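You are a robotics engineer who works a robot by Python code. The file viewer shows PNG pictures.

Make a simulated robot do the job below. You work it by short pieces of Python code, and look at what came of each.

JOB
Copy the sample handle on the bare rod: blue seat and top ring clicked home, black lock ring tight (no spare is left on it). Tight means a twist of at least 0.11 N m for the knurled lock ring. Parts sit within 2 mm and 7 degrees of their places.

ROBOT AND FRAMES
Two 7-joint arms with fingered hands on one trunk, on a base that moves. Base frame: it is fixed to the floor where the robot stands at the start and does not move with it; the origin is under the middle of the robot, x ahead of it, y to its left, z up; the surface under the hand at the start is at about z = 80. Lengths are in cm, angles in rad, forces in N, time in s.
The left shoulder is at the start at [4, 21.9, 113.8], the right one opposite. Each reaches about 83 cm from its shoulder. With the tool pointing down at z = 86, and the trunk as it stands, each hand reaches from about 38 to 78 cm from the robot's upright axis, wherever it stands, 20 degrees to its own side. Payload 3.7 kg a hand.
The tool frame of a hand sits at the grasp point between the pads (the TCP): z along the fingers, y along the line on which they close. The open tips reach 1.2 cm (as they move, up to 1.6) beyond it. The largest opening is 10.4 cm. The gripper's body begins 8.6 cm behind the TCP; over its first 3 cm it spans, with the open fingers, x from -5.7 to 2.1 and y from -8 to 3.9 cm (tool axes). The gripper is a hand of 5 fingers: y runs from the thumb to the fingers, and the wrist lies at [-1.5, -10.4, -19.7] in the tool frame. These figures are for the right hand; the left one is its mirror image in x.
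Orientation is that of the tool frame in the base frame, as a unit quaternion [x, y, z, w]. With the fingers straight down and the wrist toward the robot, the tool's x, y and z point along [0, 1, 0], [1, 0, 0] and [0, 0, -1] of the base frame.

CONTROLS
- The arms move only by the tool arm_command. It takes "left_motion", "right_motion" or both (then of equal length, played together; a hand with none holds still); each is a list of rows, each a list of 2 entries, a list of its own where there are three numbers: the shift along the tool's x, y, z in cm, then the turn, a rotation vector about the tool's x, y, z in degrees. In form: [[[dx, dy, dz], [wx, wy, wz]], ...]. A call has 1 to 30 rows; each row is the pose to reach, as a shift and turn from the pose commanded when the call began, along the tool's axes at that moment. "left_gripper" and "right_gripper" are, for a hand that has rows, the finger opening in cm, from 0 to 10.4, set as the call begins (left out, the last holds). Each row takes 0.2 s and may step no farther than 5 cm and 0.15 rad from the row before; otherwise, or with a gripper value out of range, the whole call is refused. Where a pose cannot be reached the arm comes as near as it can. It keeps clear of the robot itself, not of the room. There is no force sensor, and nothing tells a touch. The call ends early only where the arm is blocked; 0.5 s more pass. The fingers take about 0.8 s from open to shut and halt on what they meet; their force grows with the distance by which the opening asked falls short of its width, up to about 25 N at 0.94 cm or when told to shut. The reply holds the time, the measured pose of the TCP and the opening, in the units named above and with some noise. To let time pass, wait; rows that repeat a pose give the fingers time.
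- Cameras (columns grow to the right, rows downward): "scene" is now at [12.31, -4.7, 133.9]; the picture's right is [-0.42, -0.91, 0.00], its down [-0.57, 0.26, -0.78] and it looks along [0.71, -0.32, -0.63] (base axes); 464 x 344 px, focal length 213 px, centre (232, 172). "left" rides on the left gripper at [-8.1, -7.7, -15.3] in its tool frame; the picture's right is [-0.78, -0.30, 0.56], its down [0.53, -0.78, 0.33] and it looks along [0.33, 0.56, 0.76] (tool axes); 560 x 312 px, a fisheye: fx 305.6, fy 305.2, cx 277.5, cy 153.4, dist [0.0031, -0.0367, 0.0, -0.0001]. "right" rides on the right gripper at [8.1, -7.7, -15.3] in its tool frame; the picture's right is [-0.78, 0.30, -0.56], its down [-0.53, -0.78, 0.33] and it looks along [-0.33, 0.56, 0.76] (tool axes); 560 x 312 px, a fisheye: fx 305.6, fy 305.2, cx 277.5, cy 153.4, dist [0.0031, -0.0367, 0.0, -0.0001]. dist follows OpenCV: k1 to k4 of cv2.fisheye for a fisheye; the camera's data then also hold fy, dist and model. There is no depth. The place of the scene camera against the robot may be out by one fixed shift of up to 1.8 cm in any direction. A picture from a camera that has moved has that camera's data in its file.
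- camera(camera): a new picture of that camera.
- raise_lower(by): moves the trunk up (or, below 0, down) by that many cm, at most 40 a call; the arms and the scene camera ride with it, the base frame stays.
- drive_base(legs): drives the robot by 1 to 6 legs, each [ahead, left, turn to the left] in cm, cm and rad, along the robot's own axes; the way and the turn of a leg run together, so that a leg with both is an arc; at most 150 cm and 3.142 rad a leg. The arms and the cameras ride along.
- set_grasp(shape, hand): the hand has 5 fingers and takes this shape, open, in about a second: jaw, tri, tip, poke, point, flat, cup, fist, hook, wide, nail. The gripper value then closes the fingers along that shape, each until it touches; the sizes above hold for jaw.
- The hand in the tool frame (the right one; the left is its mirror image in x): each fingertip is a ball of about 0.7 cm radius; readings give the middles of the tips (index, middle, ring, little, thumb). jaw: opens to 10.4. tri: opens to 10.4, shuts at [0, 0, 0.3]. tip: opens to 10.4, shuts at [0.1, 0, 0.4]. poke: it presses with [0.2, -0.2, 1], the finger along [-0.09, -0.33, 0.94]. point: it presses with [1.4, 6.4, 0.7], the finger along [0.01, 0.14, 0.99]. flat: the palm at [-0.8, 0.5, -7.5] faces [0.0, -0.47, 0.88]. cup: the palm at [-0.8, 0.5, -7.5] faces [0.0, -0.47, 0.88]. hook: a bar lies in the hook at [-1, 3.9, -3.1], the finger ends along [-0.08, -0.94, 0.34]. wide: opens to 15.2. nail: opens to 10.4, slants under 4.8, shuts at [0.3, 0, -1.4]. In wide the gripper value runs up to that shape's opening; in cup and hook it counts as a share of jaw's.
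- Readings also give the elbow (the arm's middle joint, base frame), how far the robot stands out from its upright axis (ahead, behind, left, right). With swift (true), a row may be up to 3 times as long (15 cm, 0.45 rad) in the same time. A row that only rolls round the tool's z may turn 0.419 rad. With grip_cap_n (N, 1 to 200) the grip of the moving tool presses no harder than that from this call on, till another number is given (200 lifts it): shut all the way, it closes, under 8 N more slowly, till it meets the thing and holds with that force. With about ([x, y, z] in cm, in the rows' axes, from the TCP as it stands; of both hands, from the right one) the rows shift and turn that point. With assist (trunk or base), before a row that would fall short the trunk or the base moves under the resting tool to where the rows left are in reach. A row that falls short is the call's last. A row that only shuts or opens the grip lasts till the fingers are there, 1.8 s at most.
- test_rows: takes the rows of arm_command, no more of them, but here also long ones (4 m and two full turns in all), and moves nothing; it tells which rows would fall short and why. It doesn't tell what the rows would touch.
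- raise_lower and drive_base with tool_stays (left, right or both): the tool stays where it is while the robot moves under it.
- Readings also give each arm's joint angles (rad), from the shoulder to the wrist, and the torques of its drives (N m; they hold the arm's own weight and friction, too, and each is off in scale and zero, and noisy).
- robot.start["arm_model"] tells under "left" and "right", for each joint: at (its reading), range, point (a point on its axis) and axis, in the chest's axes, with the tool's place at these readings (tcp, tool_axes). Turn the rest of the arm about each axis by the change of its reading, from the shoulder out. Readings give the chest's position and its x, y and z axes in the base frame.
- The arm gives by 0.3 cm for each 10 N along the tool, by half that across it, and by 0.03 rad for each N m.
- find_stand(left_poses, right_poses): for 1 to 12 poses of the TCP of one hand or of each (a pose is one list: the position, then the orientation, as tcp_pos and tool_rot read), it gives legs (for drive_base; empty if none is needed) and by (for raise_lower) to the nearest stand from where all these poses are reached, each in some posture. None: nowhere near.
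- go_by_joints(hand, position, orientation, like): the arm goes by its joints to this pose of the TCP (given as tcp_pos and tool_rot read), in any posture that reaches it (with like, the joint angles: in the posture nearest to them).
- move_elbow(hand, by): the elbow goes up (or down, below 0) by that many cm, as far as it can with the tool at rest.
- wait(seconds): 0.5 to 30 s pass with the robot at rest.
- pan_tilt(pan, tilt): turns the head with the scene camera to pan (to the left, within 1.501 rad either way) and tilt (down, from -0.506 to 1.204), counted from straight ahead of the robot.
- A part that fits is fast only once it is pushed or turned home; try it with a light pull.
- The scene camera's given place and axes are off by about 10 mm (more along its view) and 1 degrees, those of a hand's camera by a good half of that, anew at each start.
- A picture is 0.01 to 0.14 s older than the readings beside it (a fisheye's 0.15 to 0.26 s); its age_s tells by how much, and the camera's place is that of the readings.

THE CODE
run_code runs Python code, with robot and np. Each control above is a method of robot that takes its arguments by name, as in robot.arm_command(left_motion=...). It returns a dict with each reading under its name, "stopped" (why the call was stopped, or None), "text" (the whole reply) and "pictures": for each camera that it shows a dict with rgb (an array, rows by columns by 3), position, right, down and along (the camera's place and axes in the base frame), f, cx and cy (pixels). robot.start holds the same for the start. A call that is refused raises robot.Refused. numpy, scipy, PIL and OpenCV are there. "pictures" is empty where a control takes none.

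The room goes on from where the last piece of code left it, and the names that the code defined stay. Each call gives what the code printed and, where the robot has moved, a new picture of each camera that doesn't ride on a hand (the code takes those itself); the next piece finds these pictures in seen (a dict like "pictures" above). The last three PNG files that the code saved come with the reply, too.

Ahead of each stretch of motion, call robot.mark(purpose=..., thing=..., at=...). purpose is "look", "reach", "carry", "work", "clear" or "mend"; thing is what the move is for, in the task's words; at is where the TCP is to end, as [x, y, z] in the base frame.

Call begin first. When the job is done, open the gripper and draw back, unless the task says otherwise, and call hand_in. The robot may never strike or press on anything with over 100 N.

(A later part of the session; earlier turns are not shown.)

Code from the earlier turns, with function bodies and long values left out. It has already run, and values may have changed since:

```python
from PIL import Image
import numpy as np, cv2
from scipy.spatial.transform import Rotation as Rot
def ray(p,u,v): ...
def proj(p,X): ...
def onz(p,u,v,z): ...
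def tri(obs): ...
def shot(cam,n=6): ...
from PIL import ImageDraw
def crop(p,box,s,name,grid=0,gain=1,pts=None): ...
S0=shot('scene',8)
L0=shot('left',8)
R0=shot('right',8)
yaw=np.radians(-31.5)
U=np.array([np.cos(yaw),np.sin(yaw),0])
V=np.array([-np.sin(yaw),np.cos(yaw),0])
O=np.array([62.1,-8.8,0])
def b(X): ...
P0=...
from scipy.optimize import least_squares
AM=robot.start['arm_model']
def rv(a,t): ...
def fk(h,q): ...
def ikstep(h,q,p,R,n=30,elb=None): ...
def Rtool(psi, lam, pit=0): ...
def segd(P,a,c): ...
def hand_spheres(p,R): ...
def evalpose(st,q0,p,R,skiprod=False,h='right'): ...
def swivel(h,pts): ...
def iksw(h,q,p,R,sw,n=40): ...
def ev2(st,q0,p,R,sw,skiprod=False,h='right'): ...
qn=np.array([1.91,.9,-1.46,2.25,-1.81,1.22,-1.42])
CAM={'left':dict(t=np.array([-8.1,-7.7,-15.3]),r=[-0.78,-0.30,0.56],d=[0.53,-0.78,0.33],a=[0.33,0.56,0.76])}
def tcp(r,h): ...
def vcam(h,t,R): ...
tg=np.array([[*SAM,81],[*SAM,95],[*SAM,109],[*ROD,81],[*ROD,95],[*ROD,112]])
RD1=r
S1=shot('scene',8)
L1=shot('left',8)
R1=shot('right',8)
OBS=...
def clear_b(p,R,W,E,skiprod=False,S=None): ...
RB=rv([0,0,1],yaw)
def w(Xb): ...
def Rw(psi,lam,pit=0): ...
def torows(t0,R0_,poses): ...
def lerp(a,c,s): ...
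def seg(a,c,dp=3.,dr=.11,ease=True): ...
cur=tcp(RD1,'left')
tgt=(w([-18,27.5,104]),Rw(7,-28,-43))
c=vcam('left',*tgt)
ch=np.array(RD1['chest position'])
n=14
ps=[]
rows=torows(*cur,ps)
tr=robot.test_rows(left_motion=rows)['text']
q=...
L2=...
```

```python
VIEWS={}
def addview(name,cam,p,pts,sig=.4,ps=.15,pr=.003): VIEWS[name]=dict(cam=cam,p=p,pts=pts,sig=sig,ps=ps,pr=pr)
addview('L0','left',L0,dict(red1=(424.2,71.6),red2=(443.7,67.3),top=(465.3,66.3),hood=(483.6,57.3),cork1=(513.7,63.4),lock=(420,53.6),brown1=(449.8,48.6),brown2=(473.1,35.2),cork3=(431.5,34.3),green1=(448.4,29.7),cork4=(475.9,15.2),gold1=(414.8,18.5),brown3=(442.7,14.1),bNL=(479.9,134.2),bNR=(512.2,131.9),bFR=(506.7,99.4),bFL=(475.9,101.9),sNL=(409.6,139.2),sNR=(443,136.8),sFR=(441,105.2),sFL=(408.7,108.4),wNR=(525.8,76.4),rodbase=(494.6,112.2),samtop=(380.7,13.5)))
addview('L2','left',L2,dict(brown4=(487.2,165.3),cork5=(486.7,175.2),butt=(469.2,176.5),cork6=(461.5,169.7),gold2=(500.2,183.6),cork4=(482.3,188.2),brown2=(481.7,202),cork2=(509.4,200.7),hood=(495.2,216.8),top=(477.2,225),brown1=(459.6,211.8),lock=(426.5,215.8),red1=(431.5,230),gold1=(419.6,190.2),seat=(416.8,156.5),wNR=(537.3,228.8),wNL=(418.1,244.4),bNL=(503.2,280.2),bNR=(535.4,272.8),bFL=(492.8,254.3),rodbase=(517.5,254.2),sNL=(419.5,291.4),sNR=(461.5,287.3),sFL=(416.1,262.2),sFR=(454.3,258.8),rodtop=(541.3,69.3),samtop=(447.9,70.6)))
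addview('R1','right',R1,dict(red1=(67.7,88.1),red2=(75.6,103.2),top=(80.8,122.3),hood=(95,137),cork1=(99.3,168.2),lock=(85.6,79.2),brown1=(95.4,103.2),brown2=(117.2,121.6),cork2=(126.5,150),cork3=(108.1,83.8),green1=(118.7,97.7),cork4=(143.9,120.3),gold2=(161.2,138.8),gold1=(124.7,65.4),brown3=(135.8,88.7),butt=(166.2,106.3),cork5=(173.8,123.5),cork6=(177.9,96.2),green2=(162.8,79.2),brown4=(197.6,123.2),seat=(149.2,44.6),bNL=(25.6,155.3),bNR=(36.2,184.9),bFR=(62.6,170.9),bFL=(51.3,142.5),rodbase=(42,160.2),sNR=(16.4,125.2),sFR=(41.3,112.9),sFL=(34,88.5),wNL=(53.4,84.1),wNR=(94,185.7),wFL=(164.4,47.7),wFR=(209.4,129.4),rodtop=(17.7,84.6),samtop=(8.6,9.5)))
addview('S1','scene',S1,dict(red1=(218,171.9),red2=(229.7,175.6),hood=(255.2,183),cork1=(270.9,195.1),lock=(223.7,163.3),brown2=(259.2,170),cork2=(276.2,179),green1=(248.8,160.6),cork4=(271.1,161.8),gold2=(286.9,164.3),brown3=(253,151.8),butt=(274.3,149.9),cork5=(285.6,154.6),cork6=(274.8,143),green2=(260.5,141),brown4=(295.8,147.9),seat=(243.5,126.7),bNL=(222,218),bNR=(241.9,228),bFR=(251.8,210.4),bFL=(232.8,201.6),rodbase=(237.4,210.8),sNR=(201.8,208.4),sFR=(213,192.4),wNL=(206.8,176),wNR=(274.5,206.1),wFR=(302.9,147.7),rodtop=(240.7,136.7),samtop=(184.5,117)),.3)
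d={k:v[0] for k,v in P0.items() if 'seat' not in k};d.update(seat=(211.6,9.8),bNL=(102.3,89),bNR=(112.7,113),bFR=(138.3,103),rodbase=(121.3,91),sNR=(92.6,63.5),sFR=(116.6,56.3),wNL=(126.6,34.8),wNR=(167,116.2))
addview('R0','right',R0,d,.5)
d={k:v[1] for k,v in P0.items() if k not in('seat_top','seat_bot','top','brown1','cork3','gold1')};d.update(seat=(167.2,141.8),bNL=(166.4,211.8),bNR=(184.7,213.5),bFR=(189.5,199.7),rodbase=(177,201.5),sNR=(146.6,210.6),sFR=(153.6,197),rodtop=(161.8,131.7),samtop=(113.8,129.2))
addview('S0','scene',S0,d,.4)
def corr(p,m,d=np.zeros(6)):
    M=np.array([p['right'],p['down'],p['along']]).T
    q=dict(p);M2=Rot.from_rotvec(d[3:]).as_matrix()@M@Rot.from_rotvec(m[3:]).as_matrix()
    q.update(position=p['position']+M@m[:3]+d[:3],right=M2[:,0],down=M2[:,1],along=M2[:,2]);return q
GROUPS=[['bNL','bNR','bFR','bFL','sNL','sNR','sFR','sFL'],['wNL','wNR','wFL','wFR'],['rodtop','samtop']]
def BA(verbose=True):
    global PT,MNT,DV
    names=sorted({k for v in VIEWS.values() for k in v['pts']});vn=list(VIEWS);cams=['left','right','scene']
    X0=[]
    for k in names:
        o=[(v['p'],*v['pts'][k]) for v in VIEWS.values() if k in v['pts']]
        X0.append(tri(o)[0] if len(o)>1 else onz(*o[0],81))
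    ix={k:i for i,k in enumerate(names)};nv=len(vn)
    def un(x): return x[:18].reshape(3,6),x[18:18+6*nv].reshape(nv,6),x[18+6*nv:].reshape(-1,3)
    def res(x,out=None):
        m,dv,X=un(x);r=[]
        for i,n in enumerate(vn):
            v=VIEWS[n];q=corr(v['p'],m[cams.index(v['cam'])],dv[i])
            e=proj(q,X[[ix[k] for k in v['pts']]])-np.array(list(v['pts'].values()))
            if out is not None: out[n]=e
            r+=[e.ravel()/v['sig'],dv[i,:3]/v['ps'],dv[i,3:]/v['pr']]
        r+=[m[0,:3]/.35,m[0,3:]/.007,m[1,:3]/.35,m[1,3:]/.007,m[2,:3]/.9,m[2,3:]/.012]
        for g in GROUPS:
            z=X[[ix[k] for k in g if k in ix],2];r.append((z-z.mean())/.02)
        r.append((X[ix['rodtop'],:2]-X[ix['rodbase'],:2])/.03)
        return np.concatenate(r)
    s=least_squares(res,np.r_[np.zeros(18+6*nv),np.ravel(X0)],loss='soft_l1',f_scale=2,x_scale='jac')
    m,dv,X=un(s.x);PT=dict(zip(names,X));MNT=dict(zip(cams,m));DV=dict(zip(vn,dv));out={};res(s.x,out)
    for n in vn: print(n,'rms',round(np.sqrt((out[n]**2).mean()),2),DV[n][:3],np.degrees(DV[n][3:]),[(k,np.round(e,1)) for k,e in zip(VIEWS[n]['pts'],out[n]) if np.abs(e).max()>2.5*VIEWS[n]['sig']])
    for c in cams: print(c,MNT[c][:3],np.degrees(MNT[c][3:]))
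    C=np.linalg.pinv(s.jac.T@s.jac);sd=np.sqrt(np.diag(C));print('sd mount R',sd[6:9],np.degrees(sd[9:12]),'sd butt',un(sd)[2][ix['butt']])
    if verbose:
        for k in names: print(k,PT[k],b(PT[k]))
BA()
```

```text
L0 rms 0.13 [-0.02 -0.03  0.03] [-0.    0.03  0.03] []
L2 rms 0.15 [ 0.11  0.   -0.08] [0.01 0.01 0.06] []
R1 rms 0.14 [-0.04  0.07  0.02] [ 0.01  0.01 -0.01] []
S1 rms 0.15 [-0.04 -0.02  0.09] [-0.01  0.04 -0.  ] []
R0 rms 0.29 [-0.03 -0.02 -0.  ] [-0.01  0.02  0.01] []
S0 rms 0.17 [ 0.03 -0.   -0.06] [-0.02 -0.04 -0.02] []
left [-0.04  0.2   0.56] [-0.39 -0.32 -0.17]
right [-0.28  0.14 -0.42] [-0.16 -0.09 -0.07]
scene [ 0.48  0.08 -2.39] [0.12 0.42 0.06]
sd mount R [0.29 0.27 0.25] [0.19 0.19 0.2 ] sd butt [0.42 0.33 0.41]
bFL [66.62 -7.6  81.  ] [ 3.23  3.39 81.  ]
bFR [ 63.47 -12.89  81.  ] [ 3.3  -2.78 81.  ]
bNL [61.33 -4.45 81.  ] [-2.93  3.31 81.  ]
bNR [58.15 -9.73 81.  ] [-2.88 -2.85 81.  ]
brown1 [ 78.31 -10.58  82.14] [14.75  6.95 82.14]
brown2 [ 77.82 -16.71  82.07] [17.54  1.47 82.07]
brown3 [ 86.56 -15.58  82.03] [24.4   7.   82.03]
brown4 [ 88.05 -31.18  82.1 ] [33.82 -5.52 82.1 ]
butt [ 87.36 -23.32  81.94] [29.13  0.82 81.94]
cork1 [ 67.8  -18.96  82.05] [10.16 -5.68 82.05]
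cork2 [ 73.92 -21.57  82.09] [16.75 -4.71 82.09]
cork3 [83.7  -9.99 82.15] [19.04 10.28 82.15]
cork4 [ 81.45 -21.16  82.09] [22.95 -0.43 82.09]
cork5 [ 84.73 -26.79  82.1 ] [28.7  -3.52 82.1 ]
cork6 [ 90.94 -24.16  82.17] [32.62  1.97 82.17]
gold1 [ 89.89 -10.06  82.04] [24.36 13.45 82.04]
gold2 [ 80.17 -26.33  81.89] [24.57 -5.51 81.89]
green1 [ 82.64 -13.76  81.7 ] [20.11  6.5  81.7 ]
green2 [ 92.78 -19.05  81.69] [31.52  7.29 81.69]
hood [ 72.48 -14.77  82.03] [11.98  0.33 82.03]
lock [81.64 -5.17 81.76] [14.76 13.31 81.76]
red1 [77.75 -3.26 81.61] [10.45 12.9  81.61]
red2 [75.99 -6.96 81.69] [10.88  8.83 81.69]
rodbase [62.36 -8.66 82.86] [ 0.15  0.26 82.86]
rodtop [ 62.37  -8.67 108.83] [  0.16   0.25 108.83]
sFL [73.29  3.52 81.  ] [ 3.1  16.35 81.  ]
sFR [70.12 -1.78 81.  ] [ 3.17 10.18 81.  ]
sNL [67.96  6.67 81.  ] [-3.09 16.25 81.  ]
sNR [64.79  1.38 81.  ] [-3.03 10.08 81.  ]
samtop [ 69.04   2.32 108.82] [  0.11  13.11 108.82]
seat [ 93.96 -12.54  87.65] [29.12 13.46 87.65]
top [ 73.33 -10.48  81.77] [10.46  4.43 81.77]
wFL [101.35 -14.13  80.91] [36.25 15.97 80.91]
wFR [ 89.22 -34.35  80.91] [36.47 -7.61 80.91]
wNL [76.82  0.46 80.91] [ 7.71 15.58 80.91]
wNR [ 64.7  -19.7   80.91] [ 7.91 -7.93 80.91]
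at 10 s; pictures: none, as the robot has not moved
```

```python
def cv_(n): v=VIEWS[n];return corr(v['p'],MNT[v['cam']],DV[n])
q=cv_('L2');ax=PT['samtop'].copy();dn=q['position']-ax;dn[2]=0;dn/=np.linalg.norm(dn);sd_=np.cross([0,0,1],dn)
zs=np.arange(82,110,.05);ss=np.arange(-2.2,2.2,.05)
G=np.array([[[*(ax[:2]+sd_[:2]*s+dn[:2]*np.sqrt(max(1.5**2-s*s,0))),z] for s in ss] for z in zs[::-1]])
uv=proj(q,G.reshape(-1,3)).reshape(len(zs),len(ss),2).astype(np.float32)
im=cv2.remap(L2['rgb'],uv[...,0],uv[...,1],cv2.INTER_CUBIC);im=(255*(im/255.)**(1/1.5)).astype(np.uint8)
I=Image.fromarray(im).resize((len(ss)*2,len(zs)*2));J=Image.new('RGB',(I.width+60,I.height));J.paste(I,(60,0));d=ImageDraw.Draw(J)
for z in range(82,110): y=(zs[-1]-z)/.05*2+1;d.line([40,y,62,y],fill='yellow');d.text((10,y-5),str(z),fill='yellow')
J.save('a.png')
col=im[::-1,34:54].astype(float).mean(1);g=np.linalg.norm(np.gradient(col,axis=0),axis=1)
print([round(zs[i],2) for i in range(1,len(zs)-1) if g[i]>g[i-1] and g[i]>=g[i+1] and g[i]>3])
robot.mark(purpose='reach',thing='black butt ring',at=[87.4,-23.3,81.7])
r=robot.set_grasp(shape='tip',hand='right');print(r['text']);RD3=r
R2=shot('right',8);Image.fromarray(R2['rgb']).resize((1120,624),Image.BICUBIC).save('r.png')
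```

```text
[np.float64(82.35), np.float64(82.85), np.float64(83.7), np.float64(84.0), np.float64(85.3), np.float64(87.9), np.float64(88.55), np.float64(88.65), np.float64(89.7), np.float64(90.0), np.float64(90.7), np.float64(91.75), np.float64(92.0), np.float64(93.25), np.float64(93.55), np.float64(93.65), np.float64(93.8), np.float64(95.25), np.float64(95.5), np.float64(96.85), np.float64(98.1), np.float64(98.35), np.float64(98.9), np.float64(99.1), np.float64(99.3), np.float64(99.65), np.float64(100.35), np.float64(100.75), np.float64(102.1), np.float64(102.95), np.float64(103.95), np.float64(104.2), np.float64(104.4), np.float64(105.3), np.float64(105.5), np.float64(105.8), np.float64(106.2), np.float64(106.55), np.float64(109.1)]
clock: 10.6
left_tcp_pos: [61.12, 24.03, 104.04]
left_tool_rot: [0.713, 0.562, 0.004, 0.419]
left_gripper_width: 10.39
left_shape: jaw
left_fingertips: [[-0.62, 5.81, 0.28], [1.1, 5.87, 0.39], [2.81, 6.04, -0.01], [4.27, 5.68, -1.89], [0.0, -5.95, 0.17]]
left_joint angles: [1.768, 1.932, -1.873, 2.34, 2.072, -0.148, -0.15]
left_joint torques: [2.6, -2.89, 6.01, 1.22, -0.06, 1.11, -0.04]
left_elbow: [16.19, 47.6, 111.27]
right_tcp_pos: [60.06, -34.86, 124.13]
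right_tool_rot: [0.708, 0.706, 0.0, 0.0]
right_gripper_width: 10.31
right_shape: tip
right_fingertips: [[0.1, 5.84, 0.36], [-0.87, -0.31, -4.63], [-2.47, -0.69, -5.21], [-3.64, -0.84, -5.67], [-0.01, -5.92, 0.21]]
right_joint angles: [0.086, 2.297, 0.496, 1.848, -1.021, 1.253, -2.576]
right_joint torques: [3.66, 6.79, 3.04, -4.22, -0.44, -0.78, 0.04]
right_elbow: [25.14, -49.85, 135.5]
trunk travel left (down, up): [-37.5, 9.7]
robot x, y, heading: [21.46, -5.13, 0.001]
stands out: [46.4, 36.1, 59.0, 52.9]
chest position: [21.44, -4.82, 113.6]
chest axes: [[1.0, -0.0024, 0.0004], [0.0024, 1.0, -0.0004], [-0.0004, 0.0004, 1.0]]
head pan, tilt: [-0.031, 0.85]
at 11 s; pictures: scene, a.png, r.png
```

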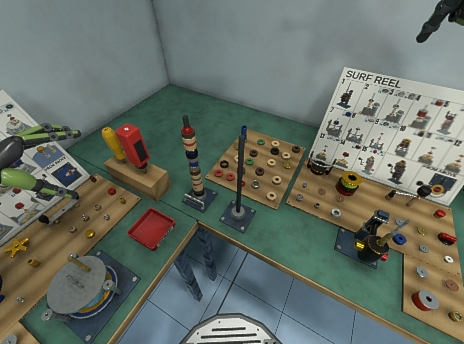

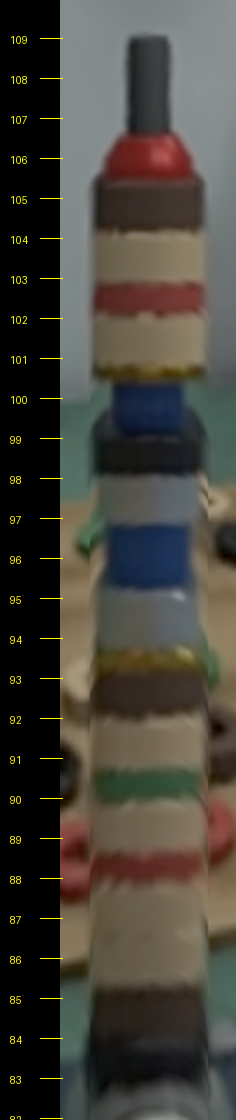

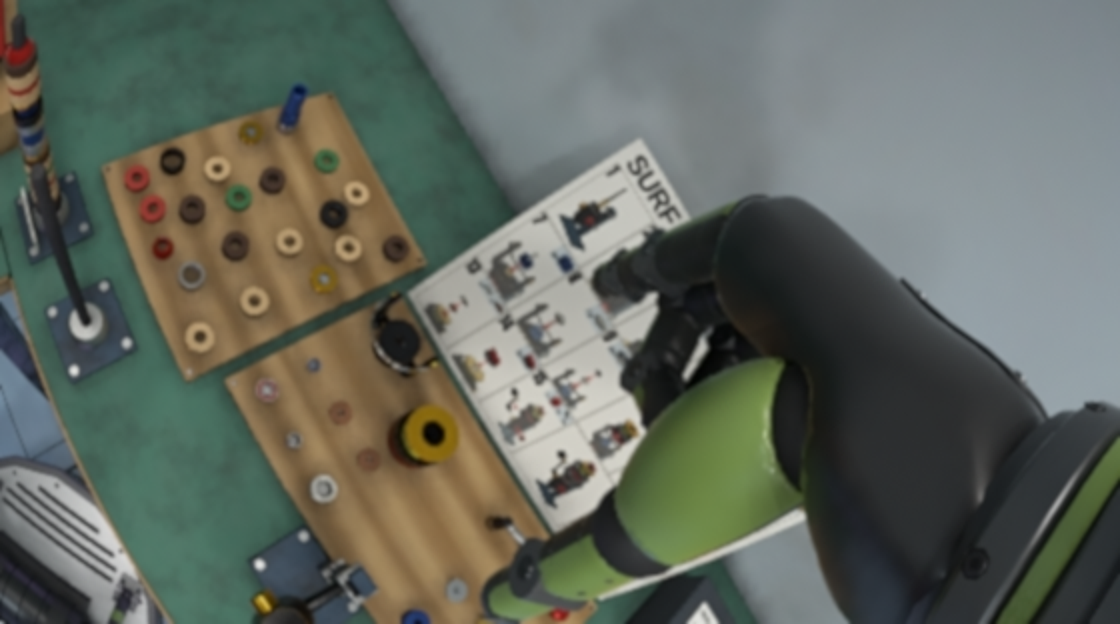

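```python
MN=Rot.from_matrix(np.array([[-0.78,0.30,-0.56],[-0.53,-0.78,0.33],[-0.33,0.56,0.76]]).T).as_matrix()
Ms=[];ts=[]
for rd,p in((robot.start,R0),(RD1,R1),(RD3,R2)):
    t,R=tcp(rd,'right');Ms.append(R.T@np.array([p['right'],p['down'],p['along']]).T);ts.append(R.T@(p['position']-t))
print(ts);CAM['right']=dict(t=np.array([8.1,-7.7,-15.3]),M=Rot.from_matrix(np.mean(Ms,0)).as_matrix())
def toolcam(): return corr(vcam('right',np.zeros(3),np.eye(3)),MNT['right'])
def ball(p,c,r,n=24):
    d=c-p['position'];d/=np.linalg.norm(d);a=np.cross(d,[.3,.2,1]);a/=np.linalg.norm(a);e=np.cross(d,a);t=np.linspace(0,2*np.pi,n,endpoint=False)
    return proj(p,c+r*(np.outer(np.cos(t),a)+np.outer(np.sin(t),e)))
def circ(p,c,r,n=24):
    t=np.linspace(0,2*np.pi,n,endpoint=False);return proj(p,np.array(c)+r*np.c_[np.cos(t),np.sin(t),0*t])
tc=toolcam();ft=np.array(RD3['right_fingertips'])
pts=np.vstack([ball(tc,f,.7) for f in ft])
crop(R2,(225,105,380,312),5,'r.png',10,1.5,pts)
print(proj(tc,ft))
```

```text
[array([  8.04,  -7.42, -15.2 ]), array([  8.04,  -7.69, -15.13]), array([  8.08,  -7.45, -15.21])]
[[301.9  136.98]
 [344.39 199.77]
 [370.61 217.02]
 [389.59 226.74]
 [250.63 293.96]]
at 11 s; pictures: r.png
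```

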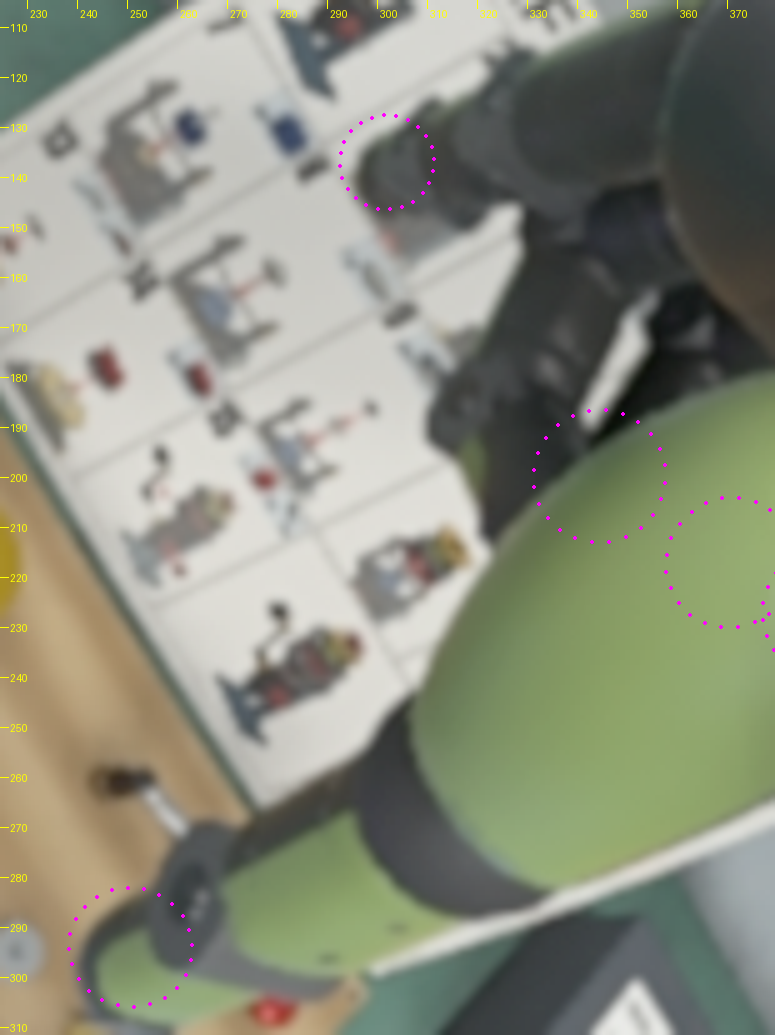

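```python
from scipy.interpolate import PchipInterpolator
ROD=b(PT['rodtop'])[:2];SAM=b(PT['samtop'])[:2]
OBS['sample']=((*SAM,80),(*SAM,105.5),1.5);OBS['sample2']=((*SAM,80),(*SAM,108.5),.55);OBS['rod']=((*ROD,80),(*ROD,108.5),.55)
OBS['seat']=((29.1,13.5,81),(29.1,13.5,87),1.2)
CH=np.array([21.46,-5.0,113.65])
def pose5(x): return w(x[:3]),Rw(x[3],x[4])
def spline(wp,vmax=3.6,rmax=6.5,vend=.7,v0=1.2,acc=1.0,rad=3.):
    # rounded polyline in (u,v,z,psi,lam); speeds per 0.2 s row
    wp=np.array(wp,float);sc=np.array([1,1,1,vmax/rmax,vmax/rmax]);P=wp*sc;pts=[P[0]]
    for i in range(1,len(P)-1):
        a,c=P[i-1]-P[i],P[i+1]-P[i];la,lc=np.linalg.norm(a),np.linalg.norm(c);rr=rad[i-1] if np.ndim(rad) else rad
        A=P[i]+a/la*min(rr,la*(.5 if i>1 else .8));C=P[i]+c/lc*min(rr,lc*(.5 if i<len(P)-2 else .8))
        for t in np.linspace(0,1,12): pts.append((1-t)**2*A+2*t*(1-t)*P[i]+t*t*C)
    pts.append(P[-1]);pts=np.array(pts);s=np.r_[0,np.cumsum(np.linalg.norm(np.diff(pts,axis=0),axis=1))];L=s[-1]
    g=np.linspace(0,L,400);v=np.minimum(vmax,np.minimum(np.sqrt(v0**2+2*acc*g),np.sqrt(vend**2+2*acc*.6*(L-g))))
    t=np.r_[0,np.cumsum(np.diff(g)/((v[1:]+v[:-1])/2))];n=max(1,int(np.ceil(t[-1])))
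    ss=np.interp(np.arange(1,n+1)/n*t[-1],t,g)
    return np.array([np.interp(ss,s,pts[:,j]) for j in range(5)]).T/sc
def sim(xs,q,skiprod=False,pr=False):
    worst=(99,'');mm=9;emax=0
    for x in xs:
        p,R=pose5(x);q,e=ikstep('right',q,p-CH,R);pts=fk('right',q)[2]+CH
        c=clear_b(np.array(x[:3]),Rtool(x[3],x[4]),b(pts[5]),b(pts[3]),skiprod,b(pts[1]))
        rg=np.array(AM['right']['range']);m=np.minimum(q-rg[:,0],rg[:,1]-q).min();mm=min(mm,m);emax=max(emax,e)
        if c[0]<worst[0]: worst=(float(c[0]),c[1],np.round(x))
        if pr: print(x,q,round(e,3),c,np.round(b(pts[3])))
    print('n',len(xs),'clear',worst,'margin',round(mm,2),'err',round(emax,3),'q',q,'elbow',np.round(b(pts[3])),'sw',round(np.degrees(swivel('right',pts))))
    return q
x0=[22,-3,115,-5,20]
for sw in(105,120):
    p,R=pose5(x0);q,e,m=iksw('right',qn,p-CH,R,np.radians(sw));print('start',sw,q,m.min())
    pk=[29.1,.8,82,-35,20]
    q=sim(spline([x0,[29.1,.8,90,-35,20],pk]),q)
    for it in range(3):
        q=sim(spline([pk,[29.1,.8,88,-35,20],[14,-3,112,10,22],[*ROD,112,15,22],[*ROD,110,15,22]]),q,True)
        q=sim(spline([[*ROD,110,15,22],[*ROD,105,15,25],[*ROD,85,15,25]]),q,True)
        q=sim(spline([[*ROD,85,15,25],[2,-5,88,15,25],[16,-5,90,0,22],[29.1,.8,88,-35,20],pk]),q,True)
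```

```text
start 105 [ 2.21  0.66 -1.85  1.61 -1.72  1.36 -1.45] 0.6471012213576146
n 14 clear (2.6, 'bail', array([ 29.,   1.,  82., -35.,  20.])) margin 0.45 err 0.0 q [ 1.59  0.3  -2.12  1.17 -2.11  1.19 -0.71] elbow [  8. -25. 113.] sw 118
n 20 clear (3.2, 'bail', array([ 29.,   1.,  84., -35.,  20.])) margin 0.3 err 0.0 q [ 2.3   0.59 -1.79  2.21 -1.71  1.28 -1.05] elbow [  4. -38. 132.] sw 115
n 10 clear (6.8, 'shaft', array([ 0.,  0., 85., 15., 25.])) margin 0.15 err 0.0 q [ 1.71  0.49 -2.18  2.27 -2.67  1.24 -0.54] elbow [  9. -31. 117.] sw 113
n 17 clear (2.6, 'bail', array([ 29.,   1.,  82., -35.,  20.])) margin 0.14 err 0.0 q [ 1.62  0.27 -2.19  1.17 -2.06  1.16 -0.69] elbow [  8. -24. 114.] sw 122
n 20 clear (3.2, 'bail', array([ 29.,   1.,  84., -35.,  20.])) margin 0.3 err 0.0 q [ 2.36  0.58 -1.86  2.21 -1.69  1.22 -1.04] elbow [  3. -38. 133.] sw 118
n 10 clear (7.8, 'shaft', array([ 0.,  0., 85., 15., 25.])) margin 0.15 err 0.0 q [ 1.76  0.45 -2.23  2.27 -2.66  1.21 -0.49] elbow [  9. -30. 118.] sw 116
n 17 clear (2.6, 'bail', array([ 29.,   1.,  82., -35.,  20.])) margin 0.14 err 0.0 q [ 1.65  0.25 -2.26  1.17 -2.01  1.12 -0.67] elbow [  8. -24. 115.] sw 126
n 20 clear (3.2, 'bail', array([ 29.,   1.,  84., -35.,  20.])) margin 0.3 err 0.0 q [ 2.43  0.56 -1.93  2.21 -1.67  1.15 -1.03] elbow [  2. -38. 134.] sw 123
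n 10 clear (8.7, 'shaft', array([ 0.,  0., 85., 15., 25.])) margin 0.15 err 0.0 q [ 1.81  0.42 -2.29  2.27 -2.66  1.18 -0.43] elbow [  9. -29. 119.] sw 120
n 17 clear (2.6, 'bail', array([ 29.,   1.,  82., -35.,  20.])) margin 0.14 err 0.0 q [ 1.69  0.22 -2.33  1.17 -1.95  1.08 -0.65] elbow [  8. -23. 116.] sw 130
start 120 [ 2.41  0.59 -2.16  1.61 -1.55  1.17 -1.44] 0.4032383146723837
n 14 clear (2.6, 'bail', array([ 29.,   1.,  82., -35.,  20.])) margin 0.16 err 0.0 q [ 1.72  0.19 -2.41  1.17 -1.9   1.03 -0.63] elbow [  7. -22. 117.] sw 135
n 20 clear (3.2, 'bail', array([ 29.,   1.,  84., -35.,  20.])) margin 0.17 err 0.0 q [ 2.57  0.5  -2.09  2.21 -1.61  1.01 -1.02] elbow [ -1. -38. 137.] sw 131
n 10 clear (10.4, 'sample', array([ 0.,  0., 88., 15., 25.])) margin 0.15 err 0.0 q [ 1.89  0.34 -2.38  2.27 -2.66  1.12 -0.31] elbow [  8. -27. 122.] sw 128
n 17 clear (2.6, 'bail', array([ 29.,   1.,  82., -35.,  20.])) margin 0.03 err 0.0 q [ 1.74  0.16 -2.47  1.17 -1.84  0.99 -0.62] elbow [  7. -22. 118.] sw 139
n 20 clear (3.2, 'bail', array([ 29.,   1.,  84., -35.,  20.])) margin 0.1 err 0.0 q [ 2.63  0.47 -2.15  2.21 -1.59  0.94 -1.02] elbow [ -2. -38. 139.] sw 136
n 10 clear (10.4, 'sample', array([ 0.,  0., 88., 15., 25.])) margin 0.14 err 0.0 q [ 1.93  0.3  -2.42  2.27 -2.67  1.1  -0.26] elbow [  7. -26. 123.] sw 131
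n 17 clear (2.6, 'bail', array([ 29.,   1.,  82., -35.,  20.])) margin 0.03 err 0.0 q [ 1.74  0.16 -2.47  1.17 -1.84  0.99 -0.62] elbow [  7. -22. 118.] sw 139
n 20 clear (3.2, 'bail', array([ 29.,   1.,  84., -35.,  20.])) margin 0.1 err 0.0 q [ 2.63  0.47 -2.15  2.21 -1.59  0.94 -1.02] elbow [ -2. -38. 139.] sw 136
n 10 clear (10.4, 'sample', array([ 0.,  0., 88., 15., 25.])) margin 0.14 err 0.0 q [ 1.93  0.3  -2.42  2.27 -2.67  1.1  -0.26] elbow [  7. -26. 123.] sw 131
n 17 clear (2.6, 'bail', array([ 29.,   1.,  82., -35.,  20.])) margin 0.03 err 0.0 q [ 1.74  0.16 -2.47  1.17 -1.84  0.99 -0.62] elbow [  7. -22. 118.] sw 139
at 11 s; pictures: none, as the robot has not moved
```

```python
p,R=pose5(x0);qs,e,m=iksw('right',qn,p-CH,R,np.radians(105));qa=np.array(RD3['right_joint angles'])
zmin=999
for s in np.linspace(0,1,11):
    pp,RR,pts,_=fk('right',qa+(qs-qa)*s);print(round(s,1),b(pp+CH),b(pts[3]+CH),b(pts[5]+CH));zmin=min(zmin,(pp+CH)[2])
if zmin>110:
    robot.mark(purpose='reach',thing='black butt ring',at=[87.4,-23.3,81.7])
    r=robot.go_by_joints(hand='right',position=[float(x) for x in p],orientation=[float(x) for x in Rot.from_matrix(R).as_quat()],like=[float(x) for x in qs]);print(r['text']);RD4=r
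    X=np.array(x0,float);print(p,Rot.from_matrix(R).as_quat())
    R3=shot('right',8);Image.fromarray(R3['rgb']).resize((1120,624),Image.BICUBIC).save('r.png')
    L3=shot('left',8);Image.fromarray(L3['rgb']).resize((1120,624),Image.BICUBIC).save('l.png')
    S3=shot('scene',8);Image.fromarray(S3['rgb']).resize((1392,1032),Image.BICUBIC).save('a.png')
```

```text
0.0 [ 11.99 -23.14 124.21] [-10.02 -54.37 135.58] [  3.85 -29.88 143.94]
0.1 [ 15.33 -29.6  123.75] [-10.87 -58.96 130.9 ] [  6.51 -38.28 142.39]
0.2 [ 17.92 -33.63 121.1 ] [-10.38 -61.77 125.52] [  9.21 -44.33 138.71]
0.3 [ 20.13 -34.39 117.36] [ -8.5  -62.65 120.29] [ 12.21 -47.04 134.04]
0.4 [ 21.89 -31.88 113.74] [ -5.47 -61.69 116.05] [ 15.34 -46.12 129.71]
0.5 [ 22.95 -26.86 111.13] [ -1.75 -59.15 113.47] [ 18.01 -42.03 126.81]
0.6 [ 23.09 -20.5  109.84] [  2.03 -55.46 112.95] [ 19.52 -35.72 125.84]
0.7 [ 22.44 -14.08 109.7 ] [  5.2  -51.11 114.58] [ 19.37 -28.4  126.62]
0.8 [ 21.58  -8.65 110.43] [  7.14 -46.61 118.14] [ 17.52 -21.19 128.51]
0.9 [ 21.25  -4.85 112.03] [  7.39 -42.4  123.13] [ 14.43 -14.96 130.79]
1.0 [ 22.  -3. 115.] [  5.66 -38.8  128.88] [ 10.89 -10.22 133.03]
at 11 s; pictures: none, as the robot has not moved
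```

```python
robot.mark(purpose='reach',thing='black butt ring',at=[87.4,-23.3,81.7])
r=robot.go_by_joints(hand='right',position=[float(x) for x in p],orientation=[float(x) for x in Rot.from_matrix(R).as_quat()],like=[float(x) for x in qs]);print(r['text']);RD4=r
X=np.array(x0,float);print(p,np.round(Rot.from_matrix(R).as_quat(),4).tolist())
R3=shot('right',8);Image.fromarray(R3['rgb']).resize((1120,624),Image.BICUBIC).save('r.png')
L3=shot('left',8);Image.fromarray(L3['rgb']).resize((1120,624),Image.BICUBIC).save('l.png')
S3=shot('scene',8);Image.fromarray(S3['rgb']).resize((1392,1032),Image.BICUBIC).save('a.png')
```

```text
clock: 15.6
left_tcp_pos: [61.2, 24.04, 104.18]
left_tool_rot: [0.713, 0.562, 0.004, 0.42]
left_gripper_width: 10.39
left_shape: jaw
left_fingertips: [[-0.62, 5.81, 0.28], [1.1, 5.87, 0.39], [2.81, 6.04, -0.01], [4.27, 5.68, -1.89], [0.0, -5.95, 0.17]]
left_joint angles: [1.747, 1.93, -1.855, 2.34, 2.105, -0.143, -0.18]
left_joint torques: [3.32, -2.64, 5.93, 0.96, 0.0, 1.08, -0.09]
left_elbow: [16.3, 47.28, 111.37]
right_tcp_pos: [79.26, -22.81, 114.85]
right_tool_rot: [0.879, 0.445, 0.155, -0.079]
right_gripper_width: 10.4
right_shape: tip
right_fingertips: [[-0.1, 5.79, 0.19], [-0.91, -0.39, -4.69], [-2.56, -0.67, -5.48], [-3.56, -0.79, -6.11], [-0.02, -6.0, 0.2]]
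right_joint angles: [2.204, 0.668, -1.841, 1.614, -1.73, 1.368, -1.454]
right_joint torques: [9.62, -1.08, 4.17, -2.2, -0.88, -0.4, 0.04]
right_elbow: [46.76, -44.91, 128.68]
trunk travel left (down, up): [-37.5, 9.7]
robot x, y, heading: [21.46, -5.13, 0.001]
stands out: [63.9, 36.1, 59.0, 47.3]
chest position: [21.43, -4.84, 113.62]
chest axes: [[1.0, -0.0024, -0.0008], [0.0024, 1.0, -0.001], [0.0008, 0.001, 1.0]]
head pan, tilt: [-0.031, 0.85]
[ 79.29 -22.85 115.  ] [0.8794, 0.4433, 0.1551, -0.0782]
at 16 s; pictures: scene, r.png, l.png, a.png
```

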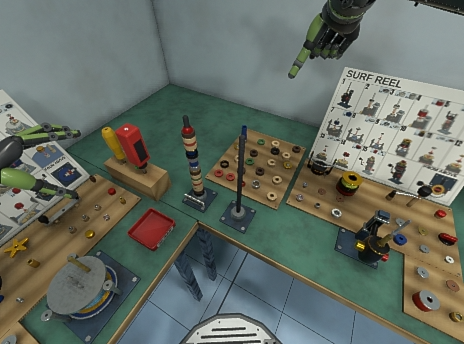

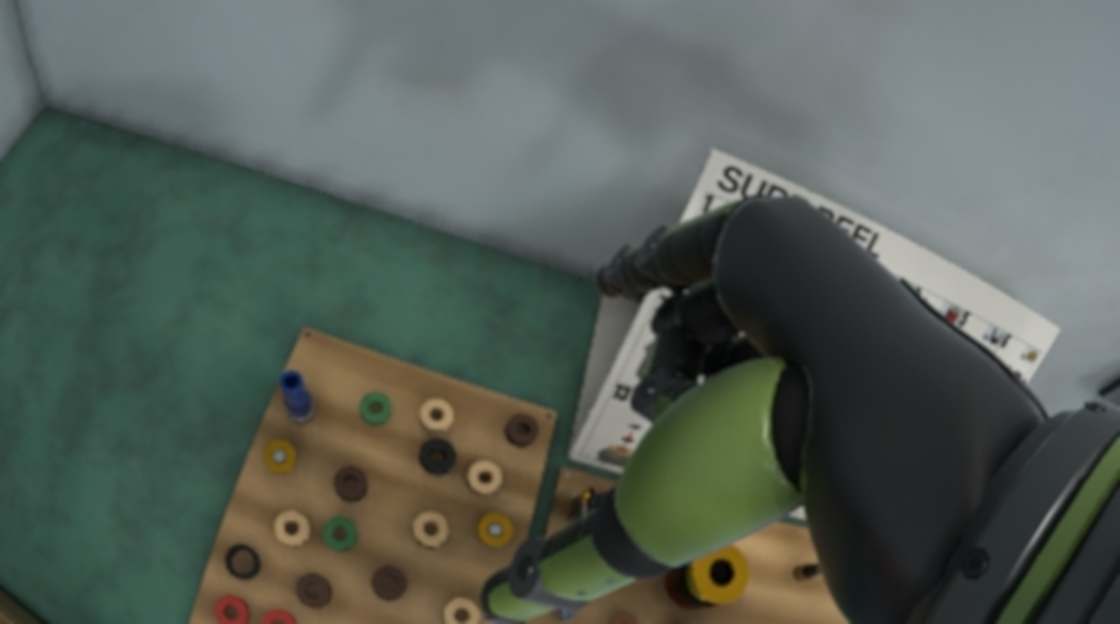

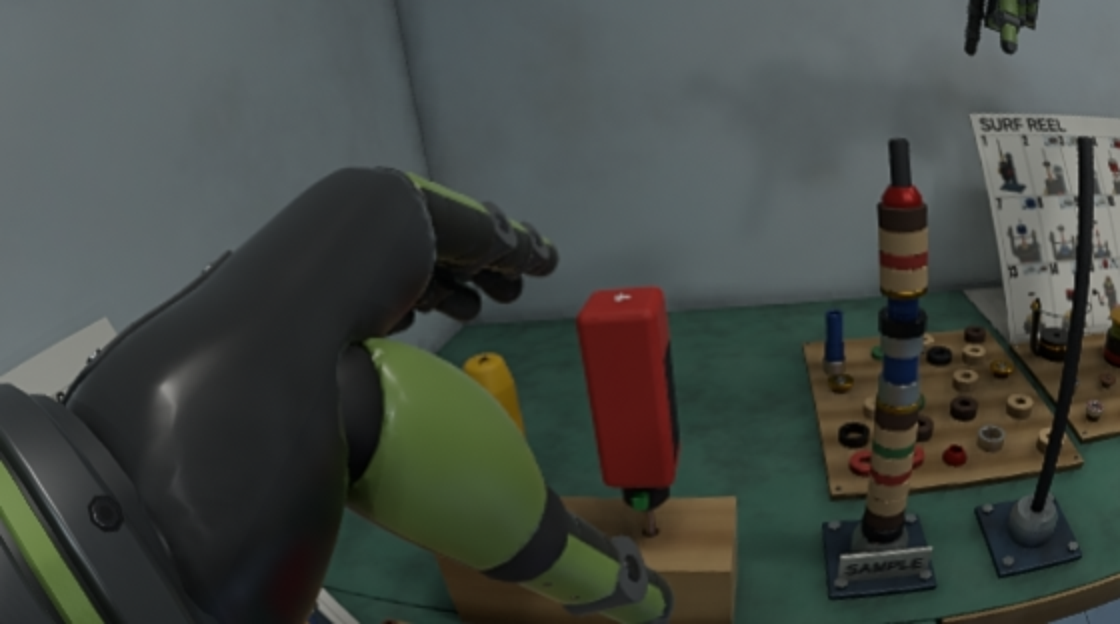

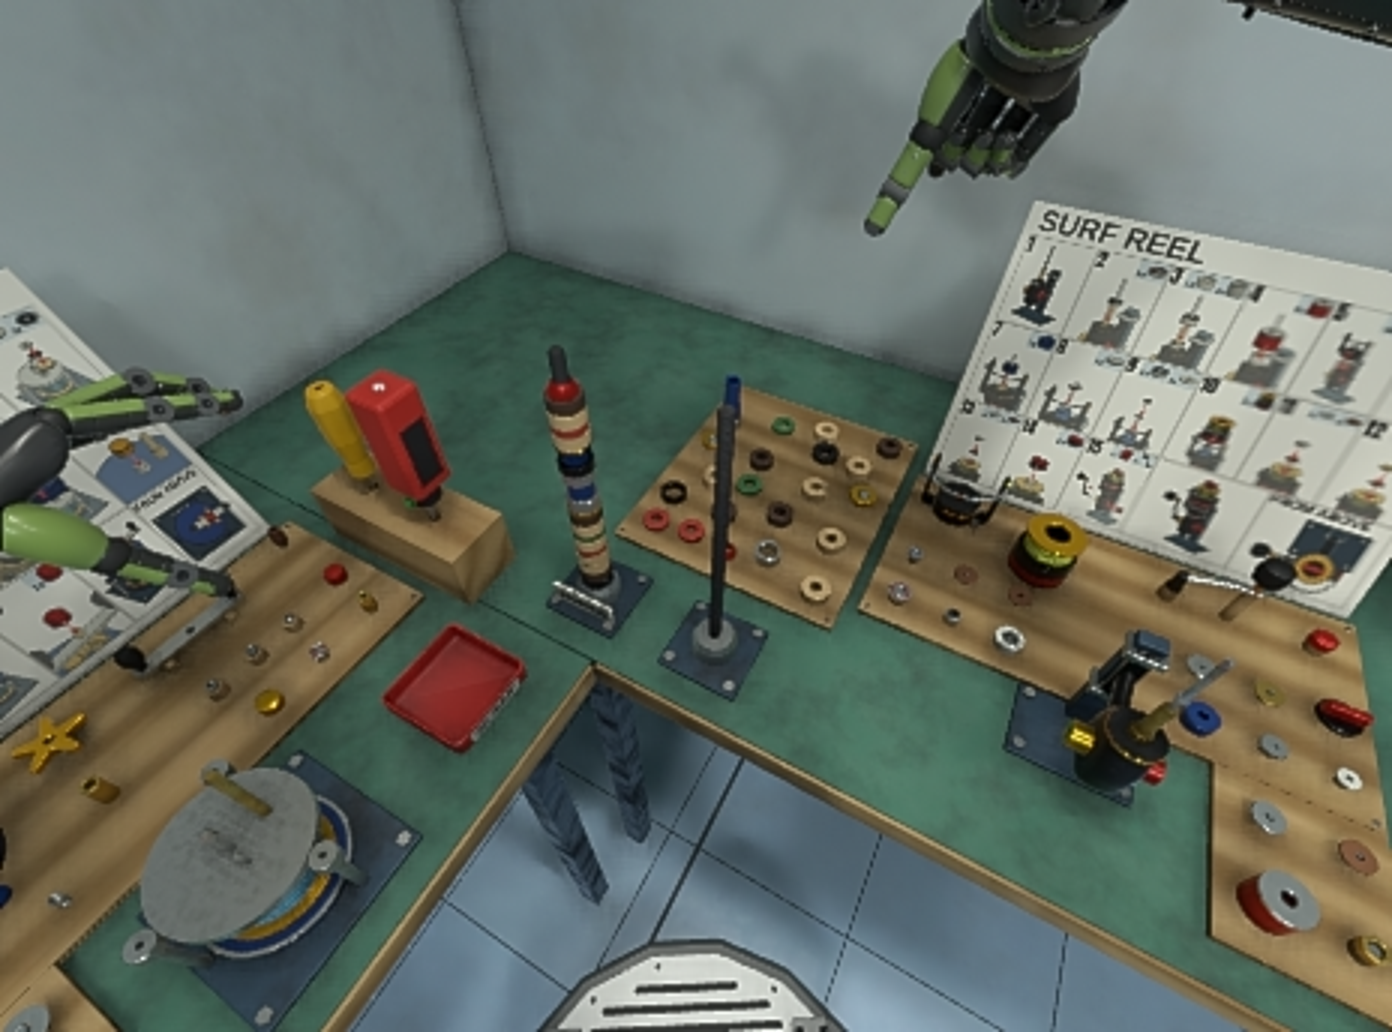

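```python
from scipy.ndimage import gaussian_filter, binary_dilation
from scipy.optimize import minimize
def rays(p,uv):
    uv=np.asarray(uv,float).reshape(-1,2)
    if p.get('model')=='fisheye':
        K=np.array([[p['f'],0,p['cx']],[0,p['fy'],p['cy']],[0,0,1.]]);xy=cv2.fisheye.undistortPoints(uv[None],K,np.array(p['dist'],float))[0]
    else: xy=(uv-[p['cx'],p['cy']])/p['f']
    d=xy[:,:1]*p['right']+xy[:,1:]*p['down']+p['along'];return d/np.linalg.norm(d,axis=1)[:,None]
def ringmasks(o,D,c,R,r,h,ax,px):
    # soft masks: top, outer wall, inner wall, through, background ; c = centre of the top face
    dz=D@ax;t=((c-o)@ax)/dz;A=o+D*t[:,None]-c;t2=((c-o)@ax-h)/dz;B=o+D*t2[:,None]-(c-h*ax)
    ra=np.linalg.norm(A,axis=1);rb=np.linalg.norm(B,axis=1);AB=B-A;s=np.clip(-(A*AB).sum(1)/(AB*AB).sum(1),0,1);rm=np.linalg.norm(A+AB*s[:,None],axis=1)
    f=lambda x:np.clip(.5+x/px,0,1)
    inn=f(r-ra);top=f(R-ra)-inn;sil=f(R-rm);thr=inn*f(r-rb)
    return np.stack([top,np.maximum(sil-top-inn,0),inn-thr,thr,1-sil],1)
def fitring(p,c,R=1.4,r=.53,h=1.27,ax=(0,0,1.),free='xy',sig=1.5,excl=None,pad=3.5,dbg=False):
    c=np.array(c,float);ax=np.array(ax,float);o=p['position'];dist=np.linalg.norm(c-o);px=dist/p['f']
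    for it in range(2):
        uv=np.vstack([circ(p,c,R),circ(p,c-h*ax,R)]);lo=np.maximum(np.floor(uv.min(0)-9),0).astype(int);hi=np.minimum(np.ceil(uv.max(0)+9),[p['rgb'].shape[1],p['rgb'].shape[0]]).astype(int)
        g=np.stack(np.meshgrid(np.arange(lo[0],hi[0]),np.arange(lo[1],hi[1])),-1);D=rays(p,g);sh=g.shape[:2]
        I=p['rgb'][lo[1]:hi[1],lo[0]:hi[0]].astype(float).reshape(-1,3)
        m=(ringmasks(o,D,c,R+pad*px,0,h,ax,px)[:,4]<.5)
        if excl is not None: m&=~excl[lo[1]:hi[1],lo[0]:hi[0]].ravel()
        def un(x):
            d=dict(zip(free,x));return c+np.array([d.get('x',0),d.get('y',0),d.get('z',0)]),R+d.get('R',0),r+d.get('r',0),h+d.get('h',0),(lambda a:a/np.linalg.norm(a))(ax+np.array([d.get('a',0),d.get('b',0),0]))
        def res(x):
            cc,RR,rr,hh,aa=un(x);M=ringmasks(o,D,cc,RR,rr,hh,aa,px*1.3).reshape(*sh,5);M=gaussian_filter(M,(sig,sig,0)).reshape(-1,5)[m]
            gg=((g.reshape(-1,2)-g.reshape(-1,2).mean(0))/20)[m];M=np.c_[M,M[:,4:5]*gg,M[:,1:2]*gg]
            col=np.linalg.solve(M.T@M+1e-3*np.eye(M.shape[1]),M.T@I[m]);return (M@col-I[m]).ravel()
        s=least_squares(lambda x:res(x-1),np.ones(len(free)),diff_step=.01,loss='soft_l1',f_scale=6,max_nfev=25)
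        c,R,r,h,ax=un(s.x-1)
    return dict(c=c,R=R,r=r,h=h,ax=ax,rms=np.sqrt((s.fun**2).mean()),uv=proj(p,c))
def cmdcam(x): 
    return vcam('right',*pose5(x))
def withrgb(c,p): c=dict(c);c['rgb']=p['rgb'];return c
q3=corr(R3,MNT['right'])
for k,h in dict(butt=1.05,cork6=1.27,cork5=1.27,cork4=1.27,cork3=1.27,brown4=1.27,brown3=1.27,brown2=1.27,brown1=1.27,green1=.8,green2=.8).items():
    f=fitring(q3,PT[k],h=h,free='xyRr');print(k,f['c']-PT[k],round(f['R'],2),round(f['r'],2),round(f['rms'],1),f['uv'])
print('cam in scene',proj(corr(S3,MNT['scene']),R3['position']),R3['position'],cmdcam(X)['position'])
```

```text
butt [-0.17  0.09  0.  ] 1.76 0.38 6.4 [217.9  228.18]
cork6 [-0.07  0.01  0.  ] 1.39 0.62 6.7 [217.92 206.82]
cork5 [-0.11 -0.06  0.  ] 1.33 0.67 6.2 [242.4  237.61]
cork4 [-0.13 -0.01  0.  ] 1.35 0.68 4.1 [214.96 263.79]
cork3 [-0.18 -0.    0.  ] 1.42 0.6 5.9 [145.62 263.8 ]
brown4 [-0.04 -0.11  0.  ] 1.52 0.53 4.8 [261.04 213.96]
brown3 [-0.01 -0.02  0.  ] 1.47 0.5 3.5 [174.75 240.38]
brown2 [-0.07 -0.05  0.  ] 1.49 0.44 2.5 [194.38 290.51]
brown1 [0.   0.08 0.  ] 1.48 0.63 3.8 [155.85 294.5 ]
green1 [-0.23 -0.    0.  ] 1.59 0.48 5.0 [169.52 266.82]
green2 [-0.05 -0.04  0.  ] 1.47 0.59 3.6 [187.3  203.16]
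cam in scene [295.98 -52.45] [ 74.51 -16.17 132.11] [ 74.52 -16.36 132.15]
at 16 s; pictures: none, as the robot has not moved
```

```python
LAST=RD4;LOG=[]
def go(xs,grip=None,cap=None,verbose=False):
    global X,LAST
    xs=[np.array(x,float) for x in xs]
    while xs:
        part,xs=xs[:30],xs[30:]
        kw=dict(right_motion=torows(*pose5(X),[pose5(x) for x in part]))
        if grip is not None: kw['right_gripper']=float(grip)
        if cap is not None: kw['grip_cap_n']=cap
        r=robot.arm_command(**kw);LAST=r;X=part[-1];grip=None
        t,R=tcp(r,'right');p,Rc=pose5(X)
        err=b(t)-X[:3];er=np.degrees(RB.T@Rot.from_matrix(R@Rc.T).as_rotvec())
        LOG.append((X.copy(),r))
        print('t',r['clock'],'X',X,'err',err,er,'w',r['right_gripper_width'],'tips',r['right_fingertips'][0],r['right_fingertips'][4],'elb',np.round(b(r['right_elbow'])),'q',r['right_joint angles'],'stopped',r['stopped'])
        if verbose or r['stopped']: print(r['text'])
        if r['stopped']: raise RuntimeError('stopped')
    return r
def move(wps,grip=None,cap=None,check=True,skiprod=False,minclear=1.,**k):
    xs=spline([X]+list(wps),**k)
    if check:
        q=np.array(LAST['right_joint angles']);worst=(99,)
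        for x in xs:
            p,R=pose5(x);q,e=ikstep('right',q,p-CH,R);pts=fk('right',q)[2]+CH
            c=clear_b(np.array(x[:3]),Rtool(x[3],x[4]),b(pts[5]),b(pts[3]),skiprod,b(pts[1]))
            if c[0]<worst[0]: worst=(float(c[0]),c[1],np.round(x))
            assert e<.03,('ik',x,q,e)
        print('rows',len(xs),'clear',worst);assert worst[0]>minclear
    return go(xs,grip,cap)
def mark(pu,th,x): robot.mark(purpose=pu,thing=th,at=[round(float(v),1) for v in w(x[:3])])
def tipsb(r=None,x=None):
    r=r or LAST;x=X if x is None else x;f=np.array(r['right_fingertips'])[[0,4]];return x[:3]+f@Rtool(x[3],x[4]).T
def pics(n=6,scene=False):
    global PR,PL,PS
    PR=shot('right',n);PL=shot('left',n)
    if scene: PS=shot('scene',n)
def side(ims,name):
    im=Image.new('RGB',(sum(i.width for i in ims),max(i.height for i in ims)));x=0
    for i in ims: im.paste(i,(x,0));x+=i.width
    im.save(name)
def around(p,X_,hw,hh,s,gain=1.4,pts=None,grid=10):
    u,v=np.round(proj(p,X_)).astype(int);return crop(p,(int(u-hw),int(v-hh),int(u+hw),int(v+hh)),s,None,grid,gain,pts)
bt=b(PT['butt'])
move([[bt[0],bt[1]-.1,93,-35,20],[bt[0],bt[1]-.1,85.5,-35,20]],grip=4.0)
pics(8,True);R4,L4,S4,X4,RD5=PR,PL,PS,X.copy(),LAST
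print(tipsb())
Image.fromarray(PR['rgb']).resize((1120,624),Image.BICUBIC).save('r.png')
Image.fromarray(PS['rgb']).resize((1392,1032),Image.BICUBIC).save('a.png')
crop(PL,(400,20,560,220),5,'l.png',10,1.4)
```

```text
rows 13 clear (4.1, 'bail', array([ 29.,   1.,  86., -35.,  20.]))
t 18.7 X [ 29.13   0.72  85.5  -35.    20.  ] err [-0.09  0.02 -0.05] [-0.27 -0.25 -0.12] w 3.76 tips [-0.02, 2.64, 0.5] [0.0, -2.9, 0.3] elb [  9. -26. 115.] q [1.642, 0.332, -2.072, 1.236, -2.107, 1.258, -0.738] stopped None
[[31.38 -0.67 85.02]
 [26.81  2.47 85.22]]
at 19 s; pictures: scene, r.png, a.png, l.png
```

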